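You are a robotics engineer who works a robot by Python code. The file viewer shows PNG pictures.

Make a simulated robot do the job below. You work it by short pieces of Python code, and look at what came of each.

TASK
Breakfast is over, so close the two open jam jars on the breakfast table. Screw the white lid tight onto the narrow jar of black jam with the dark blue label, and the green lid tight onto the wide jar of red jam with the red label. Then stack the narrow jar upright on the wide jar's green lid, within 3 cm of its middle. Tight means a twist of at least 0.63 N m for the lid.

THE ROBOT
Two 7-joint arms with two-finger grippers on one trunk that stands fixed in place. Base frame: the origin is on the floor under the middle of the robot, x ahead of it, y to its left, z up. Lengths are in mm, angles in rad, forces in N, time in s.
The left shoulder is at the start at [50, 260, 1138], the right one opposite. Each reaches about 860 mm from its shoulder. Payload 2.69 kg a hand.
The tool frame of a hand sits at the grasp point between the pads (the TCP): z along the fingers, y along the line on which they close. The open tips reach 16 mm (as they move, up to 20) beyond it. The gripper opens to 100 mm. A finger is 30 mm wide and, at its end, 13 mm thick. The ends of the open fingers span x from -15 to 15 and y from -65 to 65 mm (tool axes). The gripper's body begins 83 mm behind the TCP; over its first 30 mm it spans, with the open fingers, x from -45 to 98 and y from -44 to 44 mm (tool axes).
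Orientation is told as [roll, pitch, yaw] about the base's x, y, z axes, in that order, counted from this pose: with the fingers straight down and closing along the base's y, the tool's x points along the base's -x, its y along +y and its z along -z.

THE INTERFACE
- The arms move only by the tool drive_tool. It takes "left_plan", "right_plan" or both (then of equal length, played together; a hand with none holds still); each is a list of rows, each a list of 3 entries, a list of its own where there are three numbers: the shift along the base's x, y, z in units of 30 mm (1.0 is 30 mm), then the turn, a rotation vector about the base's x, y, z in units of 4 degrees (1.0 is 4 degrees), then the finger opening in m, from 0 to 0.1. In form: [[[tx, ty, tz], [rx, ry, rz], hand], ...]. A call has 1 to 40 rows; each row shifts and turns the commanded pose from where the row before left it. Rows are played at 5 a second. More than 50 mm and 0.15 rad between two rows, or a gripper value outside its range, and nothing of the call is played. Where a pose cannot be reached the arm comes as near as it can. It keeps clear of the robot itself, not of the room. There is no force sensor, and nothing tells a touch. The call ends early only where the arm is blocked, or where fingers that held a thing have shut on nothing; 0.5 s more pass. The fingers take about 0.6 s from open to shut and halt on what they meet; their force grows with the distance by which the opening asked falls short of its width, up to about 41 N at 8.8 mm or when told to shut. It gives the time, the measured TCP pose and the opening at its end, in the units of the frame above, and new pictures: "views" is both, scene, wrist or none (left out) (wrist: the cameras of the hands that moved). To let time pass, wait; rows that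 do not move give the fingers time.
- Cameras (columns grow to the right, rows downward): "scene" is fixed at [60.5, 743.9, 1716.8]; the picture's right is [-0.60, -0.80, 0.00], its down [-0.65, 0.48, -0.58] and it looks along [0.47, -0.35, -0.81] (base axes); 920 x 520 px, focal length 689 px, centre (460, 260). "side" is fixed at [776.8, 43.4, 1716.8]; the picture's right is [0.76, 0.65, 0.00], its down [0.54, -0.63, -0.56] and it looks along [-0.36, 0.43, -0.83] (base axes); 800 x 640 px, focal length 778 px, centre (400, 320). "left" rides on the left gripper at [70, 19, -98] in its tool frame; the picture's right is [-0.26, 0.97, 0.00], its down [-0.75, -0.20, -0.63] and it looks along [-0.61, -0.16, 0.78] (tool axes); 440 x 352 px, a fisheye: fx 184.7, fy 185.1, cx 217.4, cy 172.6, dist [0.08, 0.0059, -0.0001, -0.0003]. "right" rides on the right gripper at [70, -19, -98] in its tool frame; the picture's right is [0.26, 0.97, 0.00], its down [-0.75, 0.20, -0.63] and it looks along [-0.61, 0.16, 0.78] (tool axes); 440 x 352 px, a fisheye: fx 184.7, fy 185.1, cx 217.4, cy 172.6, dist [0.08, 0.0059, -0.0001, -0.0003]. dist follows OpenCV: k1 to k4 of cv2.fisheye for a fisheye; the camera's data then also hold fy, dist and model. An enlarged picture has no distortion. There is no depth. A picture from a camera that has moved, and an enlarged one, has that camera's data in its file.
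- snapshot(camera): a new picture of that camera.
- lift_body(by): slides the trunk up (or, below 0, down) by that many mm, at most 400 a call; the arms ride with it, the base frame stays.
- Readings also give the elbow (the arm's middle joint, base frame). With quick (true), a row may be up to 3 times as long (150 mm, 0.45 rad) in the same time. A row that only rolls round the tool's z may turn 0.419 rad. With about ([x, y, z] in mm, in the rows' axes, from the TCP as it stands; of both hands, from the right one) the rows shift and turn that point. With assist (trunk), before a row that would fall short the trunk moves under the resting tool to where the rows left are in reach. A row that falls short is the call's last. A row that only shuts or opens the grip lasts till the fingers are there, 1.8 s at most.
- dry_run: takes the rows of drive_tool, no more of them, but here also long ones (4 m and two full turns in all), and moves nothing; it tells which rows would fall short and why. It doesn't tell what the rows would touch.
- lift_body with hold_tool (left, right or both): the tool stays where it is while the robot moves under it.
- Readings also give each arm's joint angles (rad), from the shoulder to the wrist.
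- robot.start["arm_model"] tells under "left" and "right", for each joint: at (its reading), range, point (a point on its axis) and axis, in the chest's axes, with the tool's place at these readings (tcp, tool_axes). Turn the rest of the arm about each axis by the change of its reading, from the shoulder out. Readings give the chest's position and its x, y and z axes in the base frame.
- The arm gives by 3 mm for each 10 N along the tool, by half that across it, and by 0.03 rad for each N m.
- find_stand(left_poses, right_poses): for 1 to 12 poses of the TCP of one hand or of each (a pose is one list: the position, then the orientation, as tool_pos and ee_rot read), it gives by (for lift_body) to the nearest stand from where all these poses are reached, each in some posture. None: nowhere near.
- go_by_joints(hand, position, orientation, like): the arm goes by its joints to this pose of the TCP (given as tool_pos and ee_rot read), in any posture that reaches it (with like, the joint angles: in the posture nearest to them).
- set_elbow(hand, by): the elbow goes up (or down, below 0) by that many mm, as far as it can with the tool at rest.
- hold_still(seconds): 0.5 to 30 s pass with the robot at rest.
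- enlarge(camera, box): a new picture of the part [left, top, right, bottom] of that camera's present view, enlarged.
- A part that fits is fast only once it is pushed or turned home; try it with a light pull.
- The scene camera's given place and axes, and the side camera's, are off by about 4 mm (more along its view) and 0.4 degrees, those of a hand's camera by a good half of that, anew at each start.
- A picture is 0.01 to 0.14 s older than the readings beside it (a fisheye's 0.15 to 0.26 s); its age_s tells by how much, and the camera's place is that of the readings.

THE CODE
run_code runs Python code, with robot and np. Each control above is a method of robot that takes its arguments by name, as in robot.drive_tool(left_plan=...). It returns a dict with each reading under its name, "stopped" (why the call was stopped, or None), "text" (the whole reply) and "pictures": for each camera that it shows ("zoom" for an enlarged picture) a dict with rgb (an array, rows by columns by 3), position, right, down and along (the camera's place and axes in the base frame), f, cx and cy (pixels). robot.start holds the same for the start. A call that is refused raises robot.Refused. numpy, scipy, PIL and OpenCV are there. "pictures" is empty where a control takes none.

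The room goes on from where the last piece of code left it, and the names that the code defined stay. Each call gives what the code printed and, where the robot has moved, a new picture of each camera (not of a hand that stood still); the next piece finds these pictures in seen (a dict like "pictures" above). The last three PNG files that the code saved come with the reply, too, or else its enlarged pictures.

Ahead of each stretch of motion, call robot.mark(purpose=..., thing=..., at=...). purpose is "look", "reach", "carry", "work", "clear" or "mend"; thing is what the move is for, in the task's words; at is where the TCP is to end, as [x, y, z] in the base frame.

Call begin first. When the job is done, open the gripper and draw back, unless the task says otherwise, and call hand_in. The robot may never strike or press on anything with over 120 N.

Request:
begin()

```text
The code runs in /workdir/runs/start0.
clock: 0.0
left_tool_pos: [302.0, 435.7, 1143.8]
left_ee_rot: [0.002, 0.001, 0.0]
left_opening: 99.8
left_joint angles: [0.393, 1.981, 0.063, 2.047, 2.14, -1.791, 0.471]
left_elbow: [18.9, 561.5, 1267.6]
right_tool_pos: [439.9, 68.8, 1173.7]
right_ee_rot: [0.0, 0.001, -0.002]
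right_opening: 100.2
right_joint angles: [1.948, -0.066, -1.312, 1.175, -1.295, 1.916, -1.799]
right_elbow: [353.7, -220.5, 1267.1]
trunk travel left (down, up): [-196.0, 126.0]
chest position: [-0.7, -0.1, 1137.8]
chest axes: [[1.0, -0.0002, 0.0], [0.0002, 1.0, 0.0], [0.0, 0.0, 1.0]]
at 0 s; pictures: scene, right, left, side
```

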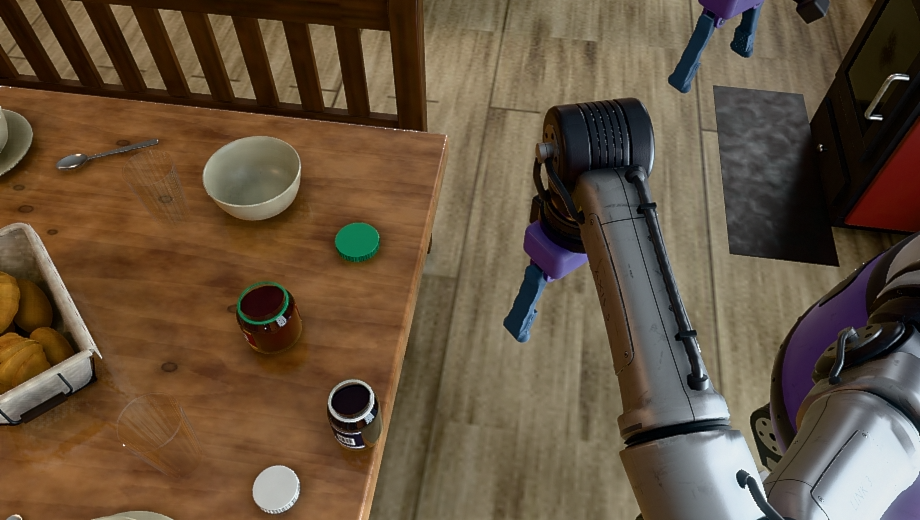

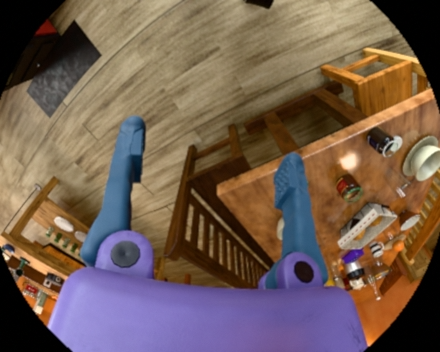

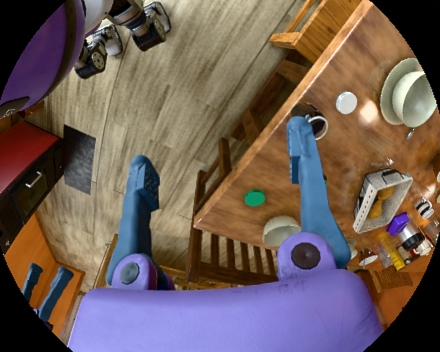

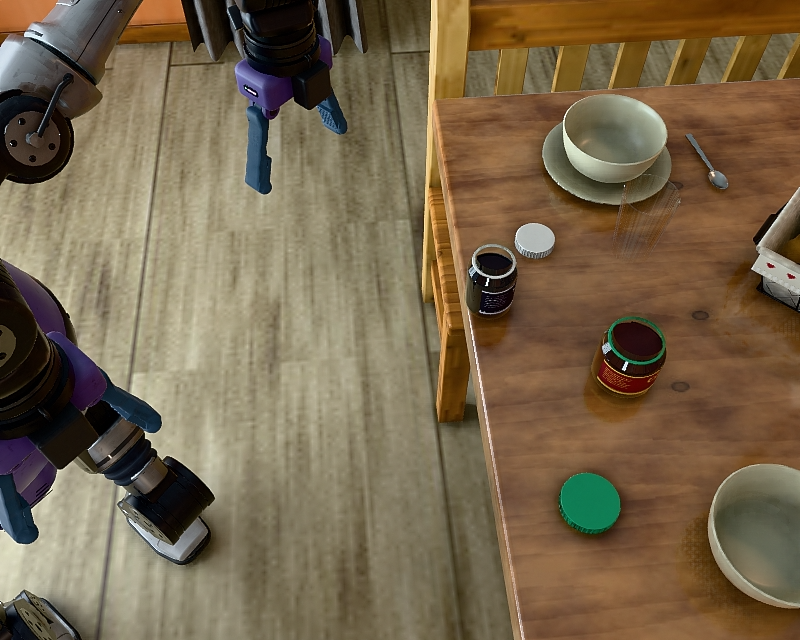

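```python
import json, pprint
s=robot.start
print(s.keys())
pprint.pprint(s['arm_model'])
for k,v in s['pictures'].items():
    print(k,{a:b for a,b in v.items() if a!='rgb'})
from PIL import Image
z1=robot.enlarge(camera='scene',box=[210,200,420,520]); 
print(z1['text'])
print({a:b for a,b in z1['pictures']['zoom'].items() if a!='rgb'}, z1['pictures']['zoom']['rgb'].shape)
z2=robot.enlarge(camera='side',box=[440,200,700,560])
print({a:b for a,b in z2['pictures']['zoom'].items() if a!='rgb'}, z2['pictures']['zoom']['rgb'].shape)
```

```text
dict_keys(['stopped', 'text', 'clock', 'left_tool_pos', 'left_ee_rot', 'left_opening', 'left_joint angles', 'left_elbow', 'right_tool_pos', 'right_ee_rot', 'right_opening', 'right_joint angles', 'right_elbow', 'trunk travel left (down, up)', 'chest position', 'chest axes', 'pictures', 'arm_model'])
{'left': {'at': [0.3934, 1.98025, 0.06231, 2.04745, 2.1396, -1.79053, 0.47089],
          'axis': [[0.0, -1.0, 0.0],
                   [0.9236, 0.0, 0.3833],
                   [0.1526, -0.9174, -0.3676],
                   [0.4084, 0.3973, -0.8218],
                   [-0.8696, 0.4429, -0.2181],
                   [-0.4537, -0.8912, -0.0009],
                   [-0.0004, -0.0007, 1.0]],
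          'point': [[50.0, 191.4, 0.0],
                    [50.0, 260.0, 0.0],
                    [34.9, 350.8, 36.4],
                    [17.7, 562.2, 130.0],
                    [112.3, 533.0, 162.9],
                    [301.5, 436.6, 210.3],
                    [301.5, 436.6, 155.3]],
          'range': [[-1.15192, 2.96706],
                    [-0.40143, 2.56563],
                    [-2.56563, 2.56563],
                    [0.03491, 2.51327],
                    [-2.86234, 2.86234],
                    [-2.00713, 2.00713],
                    [-3.00197, 3.00197]],
          'slides': [False, False, False, False, False, False, False],
          'tcp': [301.6, 436.7, 5.3],
          'tool_axes': [[-1.0, 0.0001, -0.0004],
                        [0.0001, 1.0, 0.0007],
                        [0.0004, 0.0007, -1.0]]},
 'right': {'at': [1.94814,
                  -0.0672,
                  -1.31214,
                  1.17548,
                  -1.29434,
                  1.91602,
                  -1.79943],
           'axis': [[0.0, -1.0, 0.0],
                    [0.3685, 0.0, -0.9296],
                    [0.9275, 0.0671, 0.3677],
                    [-0.3403, -0.2552, 0.905],
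                    [0.2146, 0.916, 0.339],
                    [-0.9736, 0.2281, -0.0001],
                    [0.0002, 0.0005, -1.0]],
           'point': [[50.0, -191.4, 0.0],
                     [50.0, -260.0, 0.0],
                     [141.8, -253.4, 36.4],
                     [353.0, -218.6, 125.6],
                     [393.3, -130.9, 165.5],
                     [440.0, 68.4, 239.2],
                     [440.0, 68.4, 184.2]],
           'range': [[-1.15192, 2.96706],
                     [-0.40143, 2.56563],
                     [-2.56563, 2.56563],
                     [0.03491, 2.51327],
                     [-2.86234, 2.86234],
                     [-2.00713, 2.00713],
                     [-3.00197, 3.00197]],
           'slides': [False, False, False, False, False, False, False],
           'tcp': [440.0, 68.5, 34.2],
           'tool_axes': [[-1.0, 0.0015, -0.0002],
                         [0.0015, 1.0, 0.0005],
                         [0.0002, 0.0005, -1.0]]}}
scene {'position': array([  60.5,  743.9, 1716.8]), 'right': array([-0.596, -0.803,  0.   ]), 'down': array([-0.6525,  0.4843, -0.5829]), 'along': array([ 0.468 , -0.3474, -0.8126]), 'f': 689.2, 'cx': 460.0, 'cy': 260.0, 'age_s': 0.048}
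right {'position': array([ 370.2,   48.5, 1270.3]), 'right': array([-2.562e-01,  9.666e-01, -8.000e-04]), 'down': array([0.7513, 0.1997, 0.629 ]), 'along': array([ 0.6081,  0.1605, -0.7774]), 'f': 184.7, 'cx': 217.4, 'cy': 172.6, 'fy': 185.1, 'dist': array([ 0.08  ,  0.0059, -0.0001, -0.0003]), 'model': 'fisheye', 'age_s': 0.21}
left {'position': array([ 229.3,  456.8, 1241.9]), 'right': array([2.590e-01, 9.659e-01, 6.000e-04]), 'down': array([ 0.7503, -0.2016,  0.6295]), 'along': array([ 0.6082, -0.1626, -0.777 ]), 'f': 184.7, 'cx': 217.4, 'cy': 172.6, 'fy': 185.1, 'dist': array([ 0.08  ,  0.0059, -0.0001, -0.0003]), 'model': 'fisheye', 'age_s': 0.197}
side {'position': array([ 776.8,   43.4, 1716.8]), 'right': array([0.7621, 0.6475, 0.    ]), 'down': array([ 0.5364, -0.6313, -0.5601]), 'along': array([-0.3627,  0.4269, -0.8284]), 'f': 778.3, 'cx': 400.0, 'cy': 320.0, 'age_s': 0.041}
1.62 times; it has an f, cx and cy of its own
{'position': array([  60.5,  743.9, 1716.8]), 'right': array([-0.596, -0.803,  0.   ]), 'down': array([-0.6525,  0.4843, -0.5829]), 'along': array([ 0.468 , -0.3474, -0.8126]), 'f': 1119.9, 'cx': 695.6, 'cy': 97.5, 'age_s': 0.048} (520, 920, 3)
{'position': array([ 776.8,   43.4, 1716.8]), 'right': array([0.7621, 0.6475, 0.    ]), 'down': array([ 0.5364, -0.6313, -0.5601]), 'along': array([-0.3627,  0.4269, -0.8284]), 'f': 1383.6, 'cx': 97.8, 'cy': 213.3, 'age_s': 0.041} (640, 800, 3)
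at 0 s; pictures: 002_zoom.png, 003_zoom.png
```

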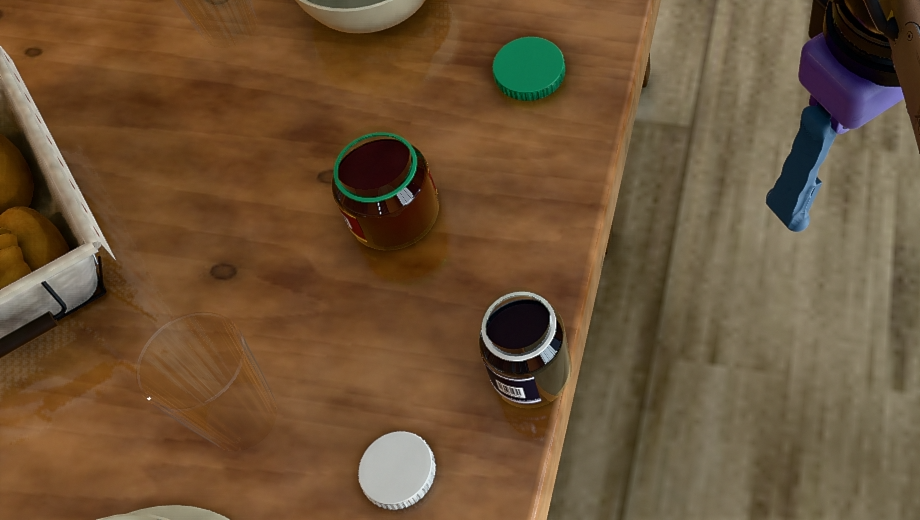

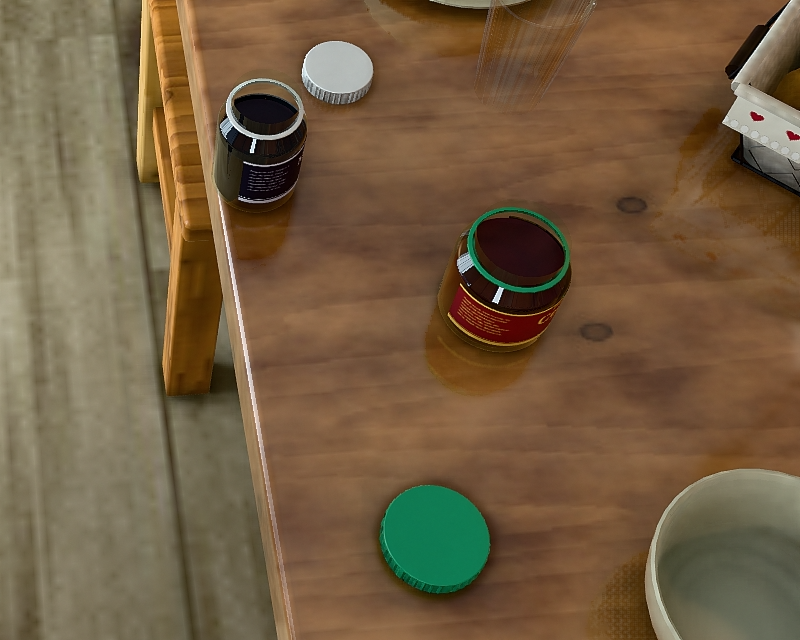

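```python
Z={}
def zoom(cam,cx,cy,name,k=6):
    W,H={'scene':(920,520),'side':(800,640),'left':(440,352),'right':(440,352)}[cam]
    w,h=W/k,H/k
    x0=min(max(cx-w/2,0),W-w); y0=min(max(cy-h/2,0),H-h)
    r=robot.enlarge(camera=cam,box=[int(x0),int(y0),int(x0+w),int(y0+h)])
    Z[name]=r['pictures']['zoom']
    return Z[name]
import os
os.makedirs('z',exist_ok=True)
for n,(c,x,y) in dict(sc_nj=('scene',354,413),sc_wj=('scene',268,318),sc_wl=('scene',276,485),sc_gl=('scene',357,242),si_nj=('side',492,282),si_wj=('side',630,357),si_wl=('side',535,240),si_gl=('side',590,503)).items():
    zoom(c,x,y,n)
def sheet(names,fn,cols=2):
    ims=[Image.fromarray(Z[n]['rgb'] if isinstance(n,str) else n) for n in names]
    w=max(i.width for i in ims);h=max(i.height for i in ims)
    rows=(len(ims)+cols-1)//cols
    S=Image.new('RGB',(w*cols,h*rows))
    for i,im in enumerate(ims): S.paste(im,((i%cols)*w,(i//cols)*h))
    S.save(fn)
sheet(['sc_nj','sc_wj','sc_wl','sc_gl'],'a.png')
sheet(['si_nj','si_wj','si_wl','si_gl'],'b.png')
```

```text
at 0 s; pictures: a.png, b.png
```

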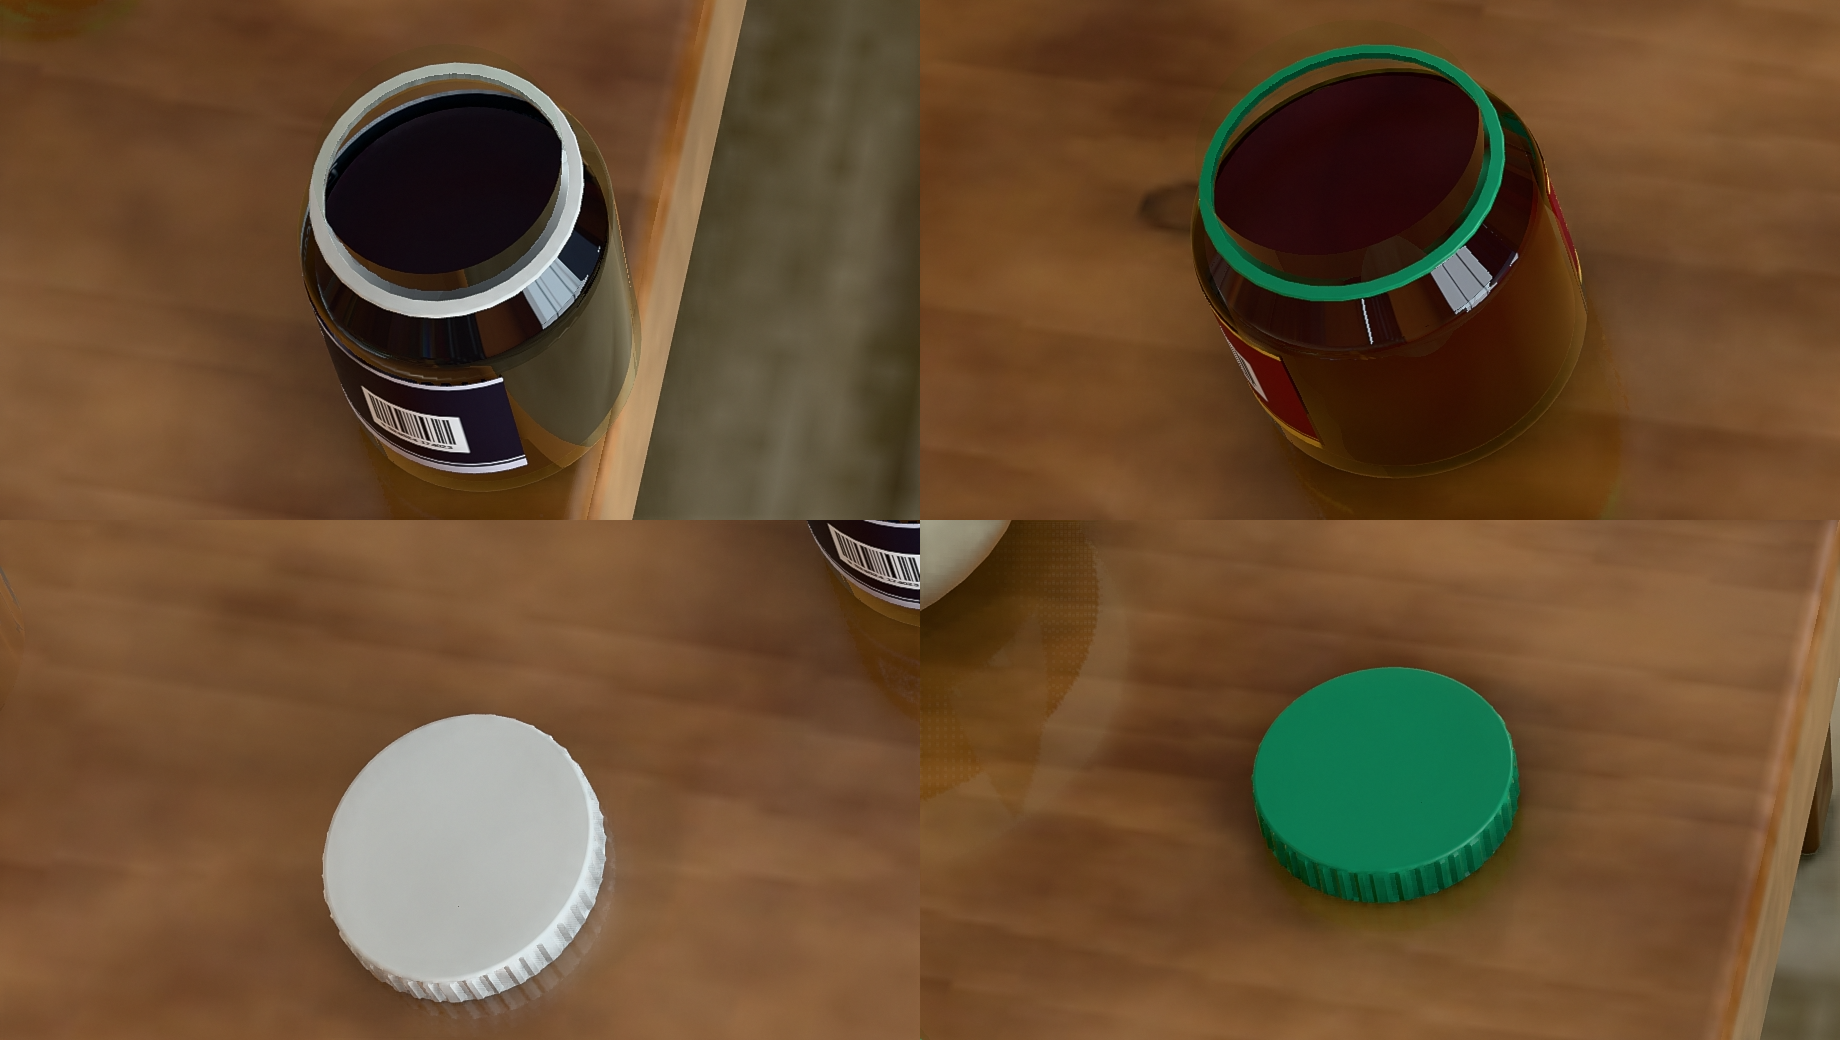

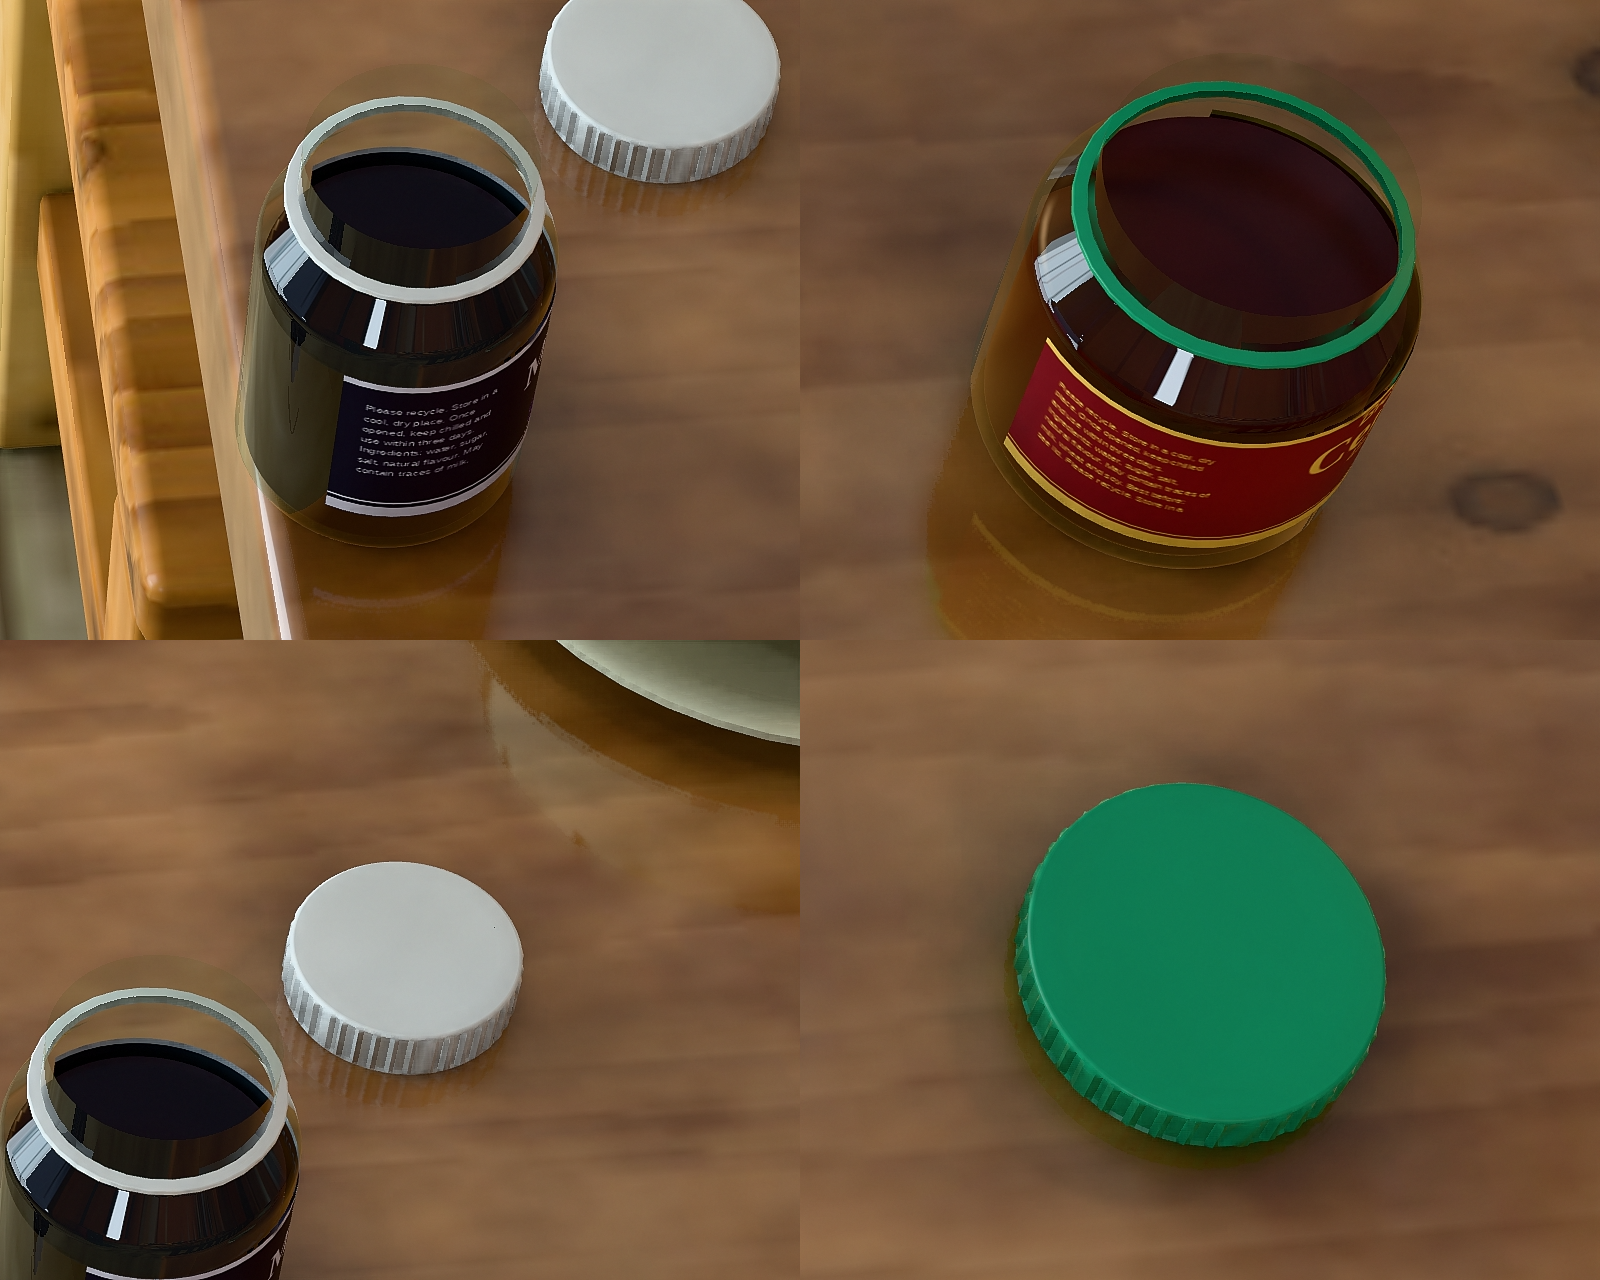

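```python
import cv2
from scipy.optimize import least_squares
from scipy.spatial.transform import Rotation as Ro
np.set_printoptions(precision=3,suppress=True,linewidth=160)
def ray(p,u,v):
    if p.get('model')=='fisheye':
        K=np.array([[p['f'],0,p['cx']],[0,p['fy'],p['cy']],[0,0,1.]])
        x,y=cv2.fisheye.undistortPoints(np.array([[[u,v]]],float),K,np.array(p['dist'],float))[0,0]
    else:
        x=(u-p['cx'])/p['f']; y=(v-p['cy'])/p['f']
    d=x*np.array(p['right'])+y*np.array(p['down'])+np.array(p['along'])
    return np.array(p['position'],float),d/np.linalg.norm(d)
def proj(p,X):
    X=np.atleast_2d(X)-np.array(p['position'])
    c=X@np.linalg.inv(np.array([p['right'],p['down'],p['along']]))
    x=c[:,0]/c[:,2];y=c[:,1]/c[:,2]
    if p.get('model')=='fisheye':
        rr=np.hypot(c[:,0],c[:,1]); th=np.arctan2(rr,c[:,2]);k=p['dist']
        td=th*(1+k[0]*th**2+k[1]*th**4+k[2]*th**6+k[3]*th**8)
        return np.c_[p['cx']+p['f']*td*c[:,0]/rr,p['cy']+p['fy']*td*c[:,1]/rr]
    return np.c_[p['cx']+p['f']*x,p['cy']+p['f']*y]
def tri(*obs):
    A=np.zeros((3,3));b=np.zeros(3);R=[ray(*o) for o in obs]
    for o,d in R:
        M=np.eye(3)-np.outer(d,d);A+=M;b+=M@o
    X=np.linalg.solve(A,b)
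    return X,[round(float(np.linalg.norm(np.cross(X-o,d))),1) for o,d in R]
def onz(p,u,v,z):
    o,d=ray(p,u,v);return o+d*(z-o[2])/d[2]
P0=robot.start['pictures']
print('nj ring',tri((Z['sc_nj'],446,187),(Z['si_nj'],415,197)))
print('wj ring',tri((Z['sc_wj'],431,170),(Z['si_wj'],445,222)))
print('wl top',tri((Z['sc_wl'],458,329),(Z['si_wl'],405,312)))
print('gl top',tri((Z['sc_gl'],464,250),(Z['si_gl'],406,312)))
print('knot',tri((P0['scene'],169,367),(P0['side'],700,315)))
print('knot',tri((P0['scene'],232,309),(P0['side'],680,386)))
zoom('left',255,198,'l_gl',4);zoom('left',335,112,'l_wl',4);zoom('right',347,187,'r_wj',5);zoom('right',384,143,'r_nj',5)
sheet(['l_gl','l_wl','r_wj','r_nj'],'a.png')
```

```text
nj ring (array([445.69 , 633.516, 879.477]), [1.0, 1.0])
wj ring (array([659.32 , 656.045, 867.506]), [0.2, 0.2])
wl top (array([435.579, 768.475, 797.955]), [1.7, 1.7])
gl top (array([727.391, 464.237, 796.081]), [0.2, 0.2])
knot (array([695.928, 811.862, 787.011]), [1.3, 1.3])
knot (array([732.691, 690.595, 785.535]), [2.7, 2.7])
at 0 s; pictures: a.png
```

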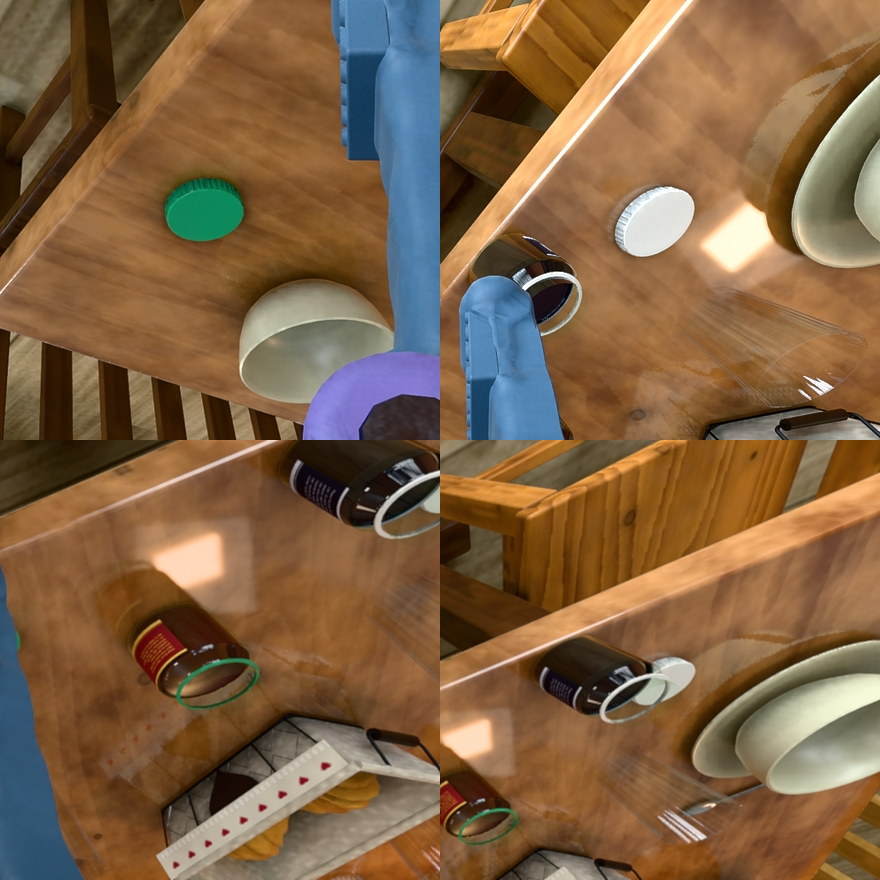

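```python
def topmap(p,z,x0=200,x1=1100,y0=150,y1=1100):
    xs=np.arange(x1,x0,-1);ys=np.arange(y1,y0,-1)
    Y,X=np.meshgrid(ys,xs)
    uv=proj(p,np.c_[X.ravel(),Y.ravel(),np.full(X.size,z)]).astype(np.float32)
    im=cv2.remap(p['rgb'],uv[:,0].reshape(X.shape),uv[:,1].reshape(X.shape),cv2.INTER_LINEAR)
    for x in range(x0,x1,100):
        cv2.line(im,(0,x1-x),(im.shape[1],x1-x),(255,255,0),1);cv2.putText(im,f'x{x}',(2,x1-x-2),0,.4,(255,255,255))
    for y in range(200,y1,100):
        cv2.line(im,(y1-y,0),(y1-y,im.shape[0]),(255,255,0),1);cv2.putText(im,f'y{y}',(y1-y+2,12),0,.4,(255,255,255))
    return im
sheet([topmap(P0['scene'],784),topmap(P0['side'],784)],'a.png')
print('corner',onz(P0['scene'],445,135,784),onz(P0['side'],436,101,784))
print('glass top',tri((P0['scene'],150,421),(P0['side'],652,196)))
print('bowl',tri((P0['scene'],252,172),(P0['side'],785,535)))
print('corner', tri((P0['scene'],446,135),(P0['left'],194,224),(P0['right'],217,188)))
zoom('side',290,110,'si_hand',3);zoom('scene',560,250,'sc_hand',2)
sheet(['si_hand','sc_hand'],'b.png')
```

```text
corner [851.358 192.622 784.   ] [111.569 925.707 784.   ]
glass top (array([556.994, 851.279, 907.986]), [1.2, 1.2])
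bowl (array([919.755, 548.123, 849.827]), [0.5, 0.5])
corner (array([865.47 , 176.079, 753.587]), [8.0, 4.4, 12.4])
at 0 s; pictures: a.png, b.png
```

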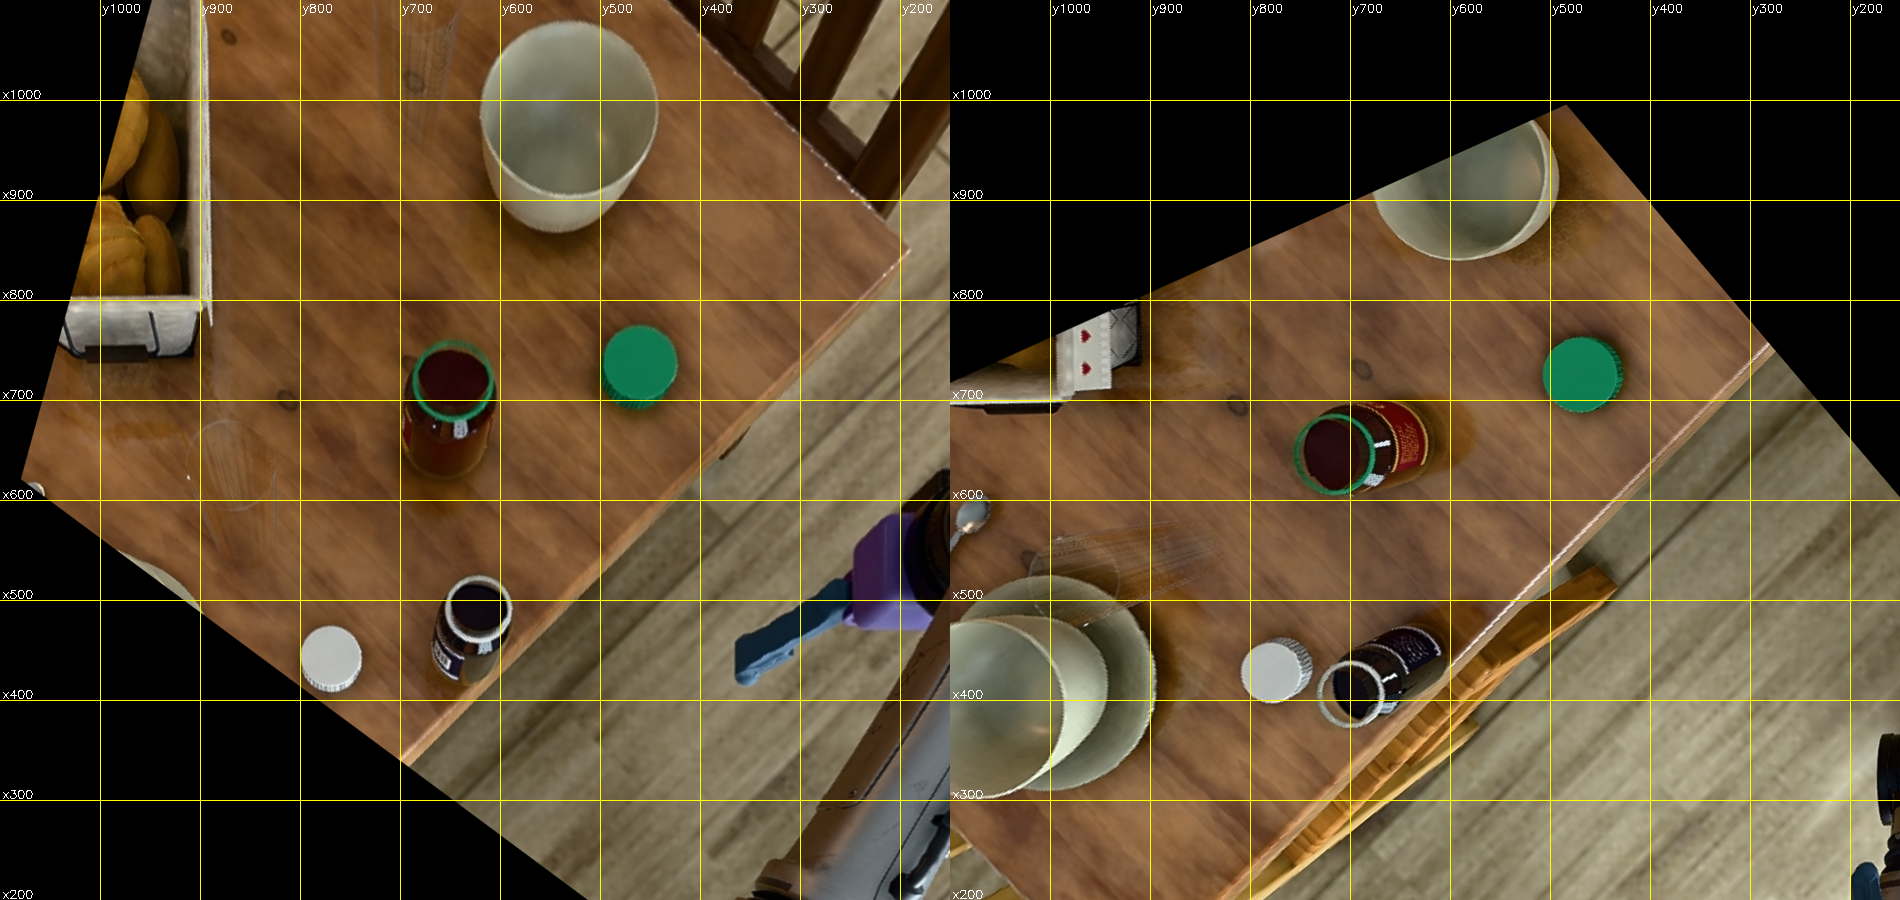

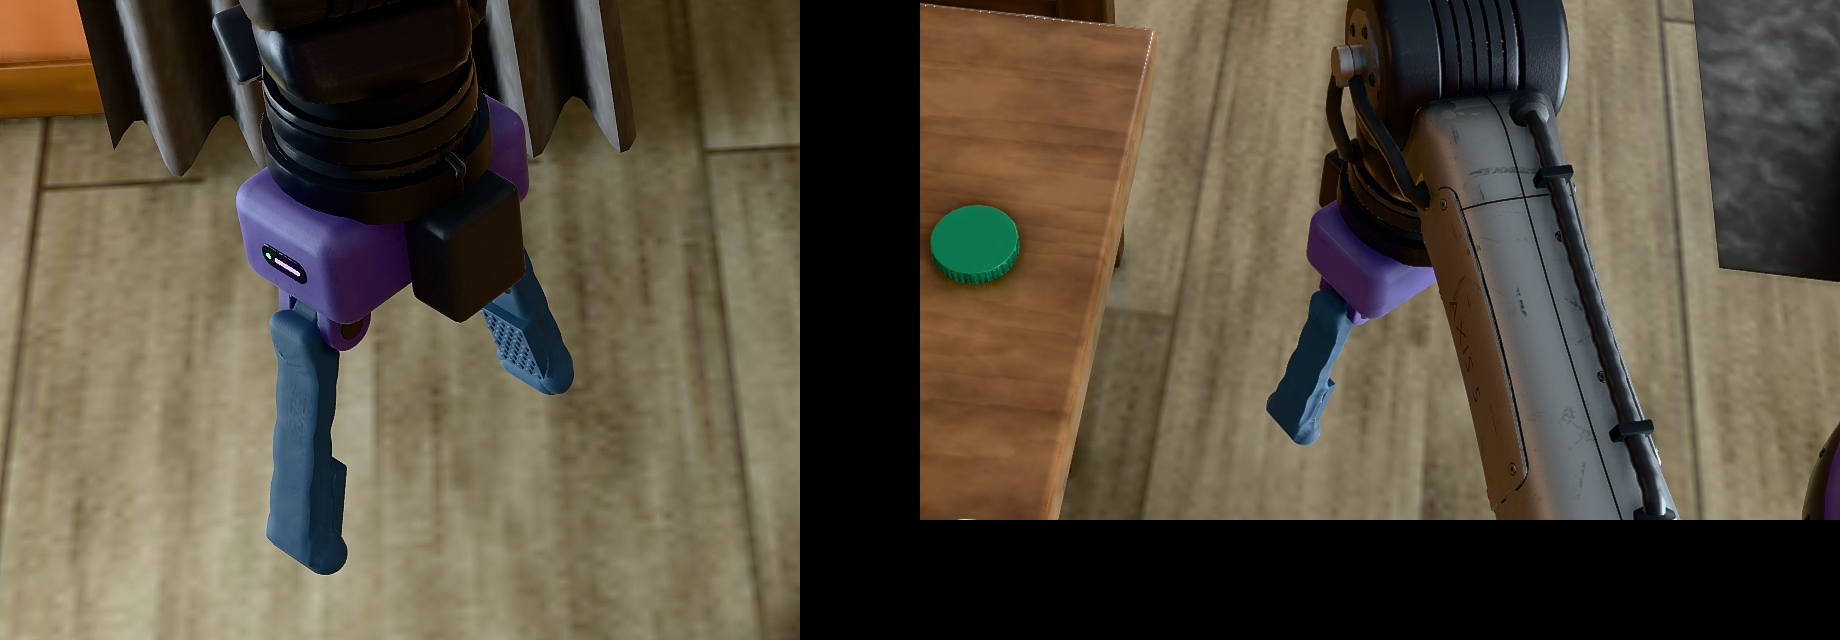

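```python
zoom('left',140,215,'lf1',2.5);zoom('left',305,195,'lf2',2.2);zoom('right',125,195,'rf1',2.2);zoom('right',295,215,'rf2',2.5)
sheet(['lf1','lf2','rf1','rf2'],'a.png')
zoom('side',300,145,'si_f',6);zoom('scene',712,50,'sc_rf',5);zoom('scene',530,305,'sc_lf',6);zoom('side',90,460,'si_rf',3.5)
sheet(['si_f','si_rf','sc_rf','sc_lf'],'b.png')
zoom('left',45,290,'l_rf',4)
sheet(['l_rf'],'c.png',1)
```

```text
at 0 s; pictures: a.png, b.png, c.png
```

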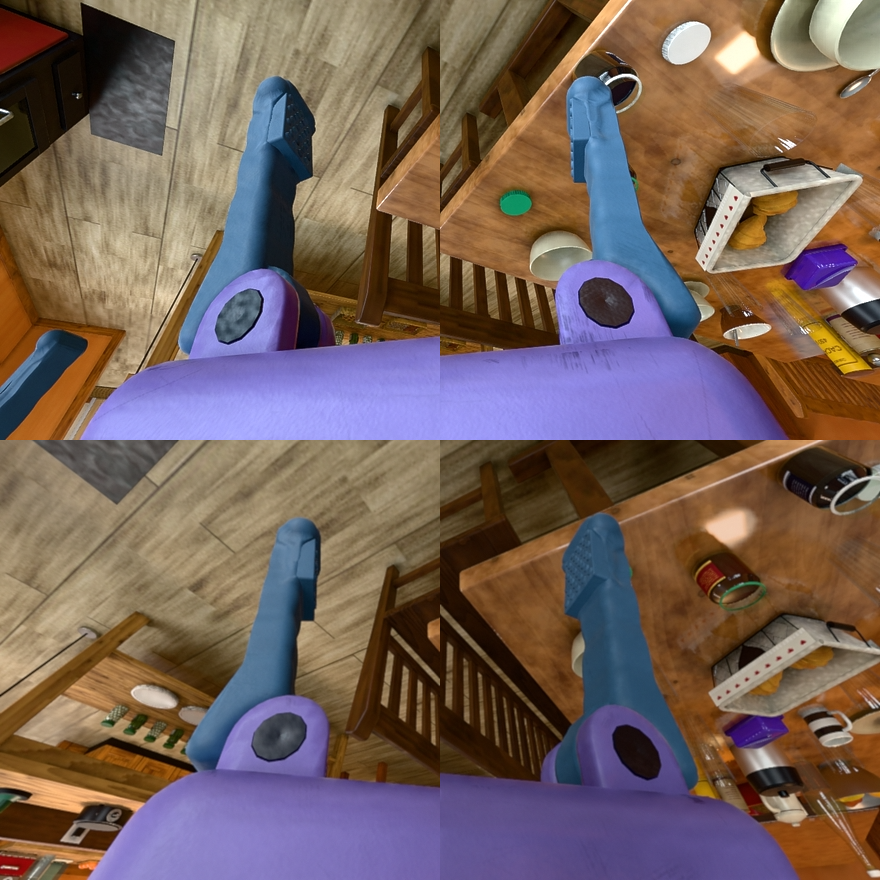

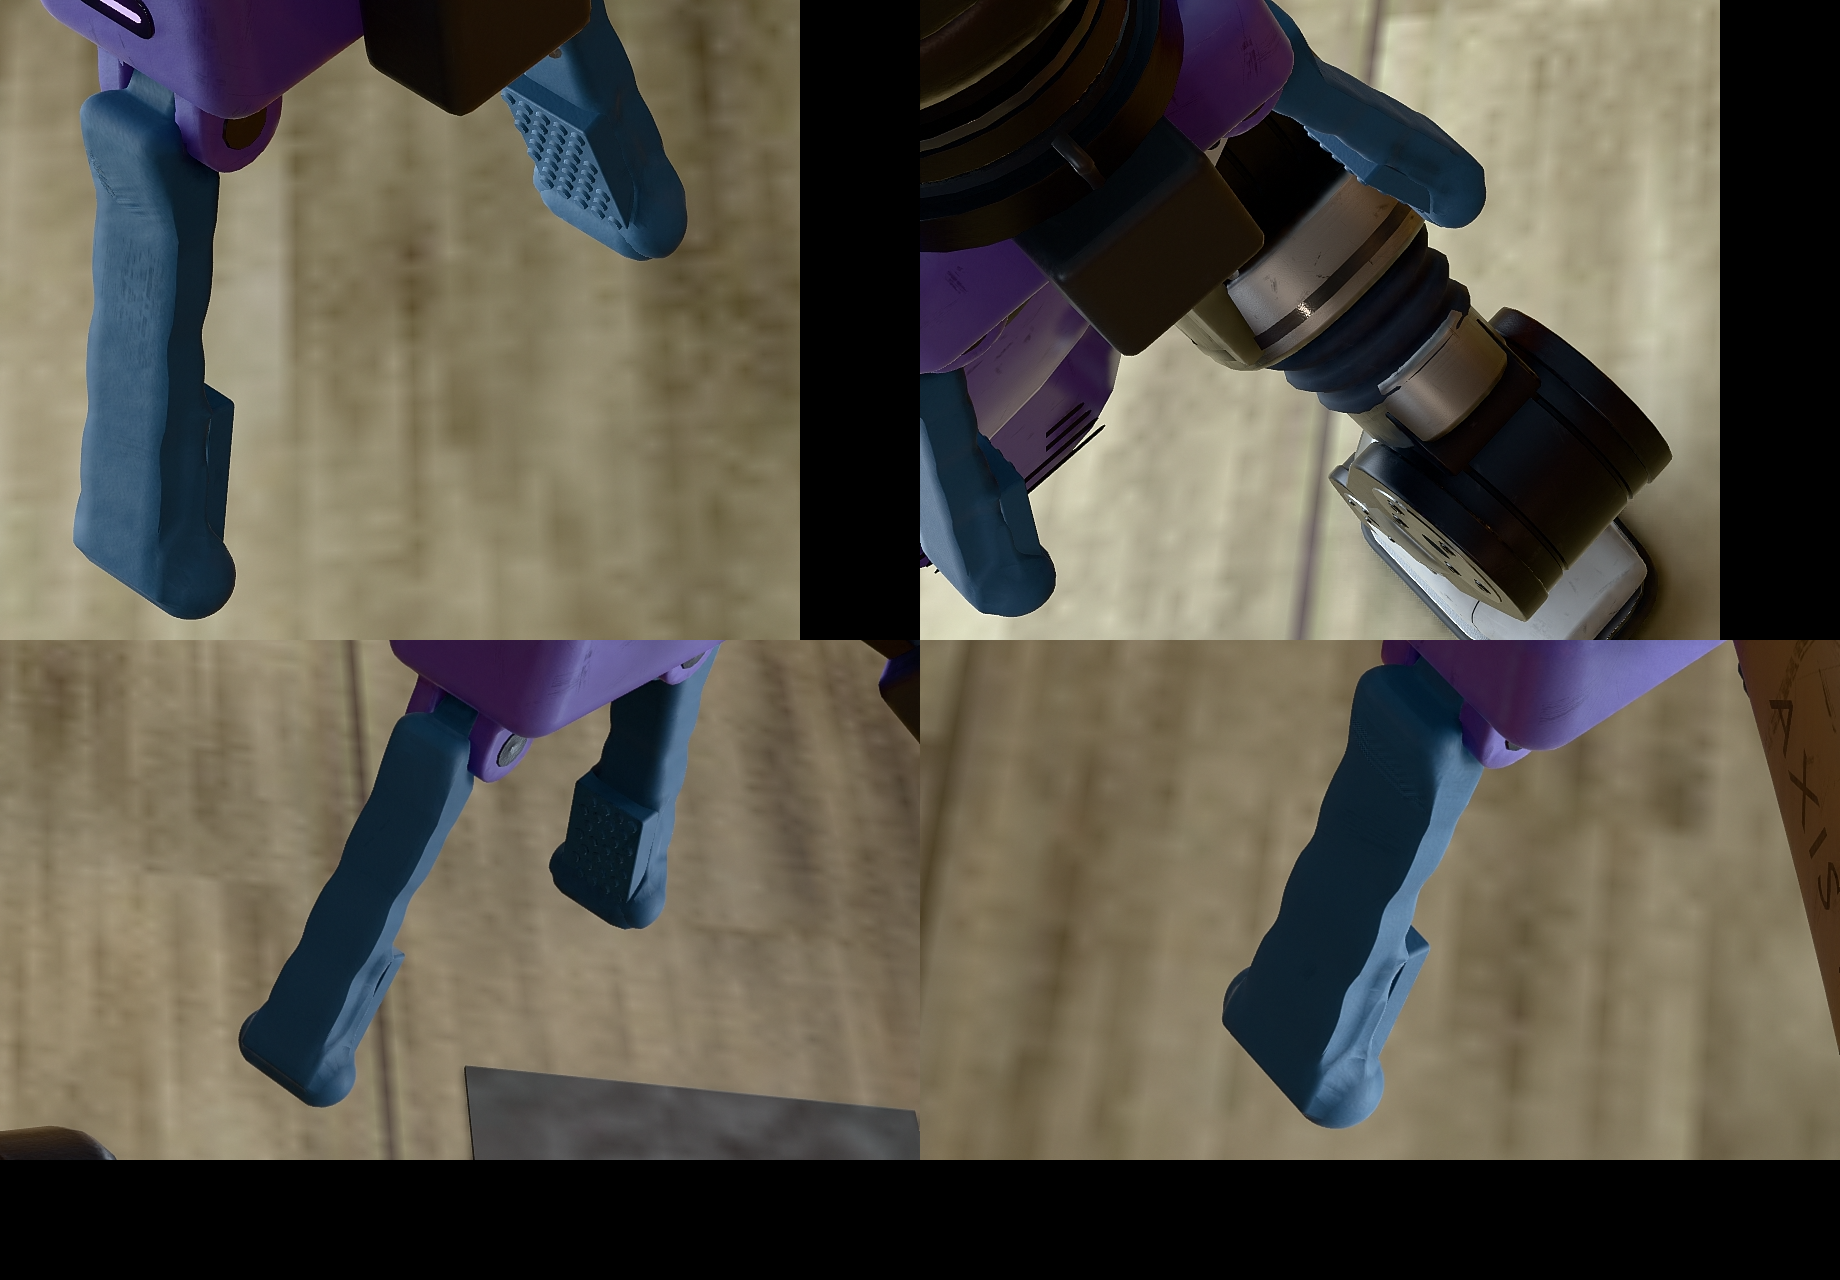

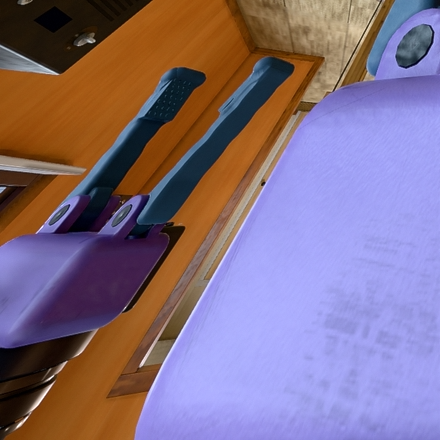

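```python
R0=np.diag([-1.,1,-1])
def Rof(rpy): return Ro.from_euler('xyz',rpy).as_matrix()@R0
def rpyof(R): return Ro.from_matrix(R@R0).as_euler('xyz')
def pose(st,h): return np.array(st[h+'_tool_pos'],float),Rof(st[h+'_ee_rot'])
def rect_tool(p,T,xp,yr=(-80,80),zr=(-90,30),s=5):
    ys=np.arange(yr[0],yr[1],1/s);zs=np.arange(zr[0],zr[1],1/s)
    Y,Zz=np.meshgrid(ys,zs)
    X=np.c_[np.full(Y.size,xp),Y.ravel(),Zz.ravel()]@T[1].T+T[0]
    uv=proj(p,X).astype(np.float32)
    im=cv2.remap(p['rgb'],uv[:,0].reshape(Y.shape),uv[:,1].reshape(Y.shape),cv2.INTER_CUBIC)
    for y in range(yr[0],yr[1],10):
        cv2.line(im,((y-yr[0])*s,0),((y-yr[0])*s,im.shape[0]),(255,255,0),1);cv2.putText(im,f'{y}',((y-yr[0])*s+2,12),0,.4,(255,255,255))
    for z in range(zr[0],zr[1],10):
        cv2.line(im,(0,(z-zr[0])*s),(im.shape[1],(z-zr[0])*s),(255,255,0),1);cv2.putText(im,f'{z}',(2,(z-zr[0])*s-2),0,.4,(255,255,255))
    return im
def tool_from_cam(p,h):
    sg=1 if h=='left' else -1
    # camera axes in tool frame
    a=np.radians(15)*sg; 
    r=np.array([-np.sin(a),np.cos(a),0]); b=np.radians(39)
    al=np.array([-np.sin(b)*np.cos(a),-np.sin(b)*np.sin(a),np.cos(b)]); d=np.cross(al,r)
    Rc=np.c_[p['right'],p['down'],p['along']]
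    R=Rc@np.c_[r,d,al].T
    return np.array(p['position'])-R@np.array([70,19*sg,-98]),R
for h in['left','right']:
    T=pose(robot.start,h);print(h,T[1].T@(P0[h]['position']-T[0]));T2=tool_from_cam(P0[h],h);print(T2[0],rpyof(T2[1]))
TL=pose(robot.start,'left');TR=pose(robot.start,'right')
sheet([rect_tool(Z['lf1'],TL,11,(-80,0)),rect_tool(Z['lf2'],TL,11,(0,80)),rect_tool(Z['rf1'],TR,11,(-80,0)),rect_tool(Z['rf2'],TR,11,(0,80))],'a.png',4)
AM=robot.start['arm_model']
def fk(h,q,full=False):
    m=AM[h];R=np.eye(3);t=np.zeros(3);pts=[];axs=[]
    for i in range(7):
        a=np.array(m['axis'][i]);a=a/np.linalg.norm(a);p=np.array(m['point'][i])
        pts.append(R@p+t);axs.append(R@a)
        Ri=Ro.from_rotvec(a*(q[i]-m['at'][i])).as_matrix()
        t=t+R@(p-Ri@p);R=R@Ri
    P=R@np.array(m['tcp'])+t;RR=R@np.array(m['tool_axes']).T
    return (P,RR,np.array(pts),np.array(axs)) if full else (P,RR)
for h in['left','right']:
    P,R,pts,axs=fk(h,np.zeros(7),True);print(h,P,R,pts,axs,sep='\n')
for q4 in [0.035,0.1,0.2,0.3,0.4,0.5,0.6,0.8,1.0]:
    P,R,pts,axs=fk('left',[0,0,0,q4,0,0,0],True);print(q4,np.linalg.norm(pts[5]-pts[1]))
```

```text
left [ 72.798  21.296 -97.985]
[ 299.341  437.837 1143.917] [ 0.001 -0.    -0.   ]
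right [ 69.756 -20.439 -96.53 ]
[ 440.224   67.218 1172.271] [-0.001  0.    -0.003]
left
[  49.894  259.846 -854.895]
[[-1.  0. -0.]
 [ 0.  1. -0.]
 [ 0. -0. -1.]]
[[  50.     191.4      0.   ]
 [  50.     260.       0.   ]
 [  50.003  260.002  -98.983]
 [  70.026  259.947 -329.95 ]
 [  49.939  259.948 -432.326]
 [  49.881  259.917 -649.895]
 [  49.872  259.867 -704.895]]
[[ 0. -1.  0.]
 [ 1.  0. -0.]
 [ 0.  0.  1.]
 [-0. -1.  0.]
 [ 0. -0.  1.]
 [-0. -1.  0.]
 [ 0.  0.  1.]]
right
[  50.128 -260.041 -855.066]
[[-1.  0.  0.]
 [ 0.  1. -0.]
 [-0. -0. -1.]]
[[  50.    -191.4      0.   ]
 [  50.    -260.       0.   ]
 [  50.015 -260.046  -98.974]
 [  70.035 -260.027 -329.998]
 [  50.041 -260.045 -432.505]
 [  50.104 -260.045 -650.066]
 [  50.14  -260.054 -705.066]]
[[ 0. -1.  0.]
 [-1.  0. -0.]
 [ 0. -0. -1.]
 [ 0. -1.  0.]
 [ 0. -0. -1.]
 [-0. -1.  0.]
 [ 0. -0. -1.]]
0.035 650.4982439013551
0.1 651.0905545330662
0.2 650.6593670145609
0.3 648.6022532831165
0.4 644.9243587169711
0.5 639.6348828075312
0.6 632.7470563546772
0.8 614.2492249825348
1.0 589.6158455100148
at 0 s; pictures: a.png
```

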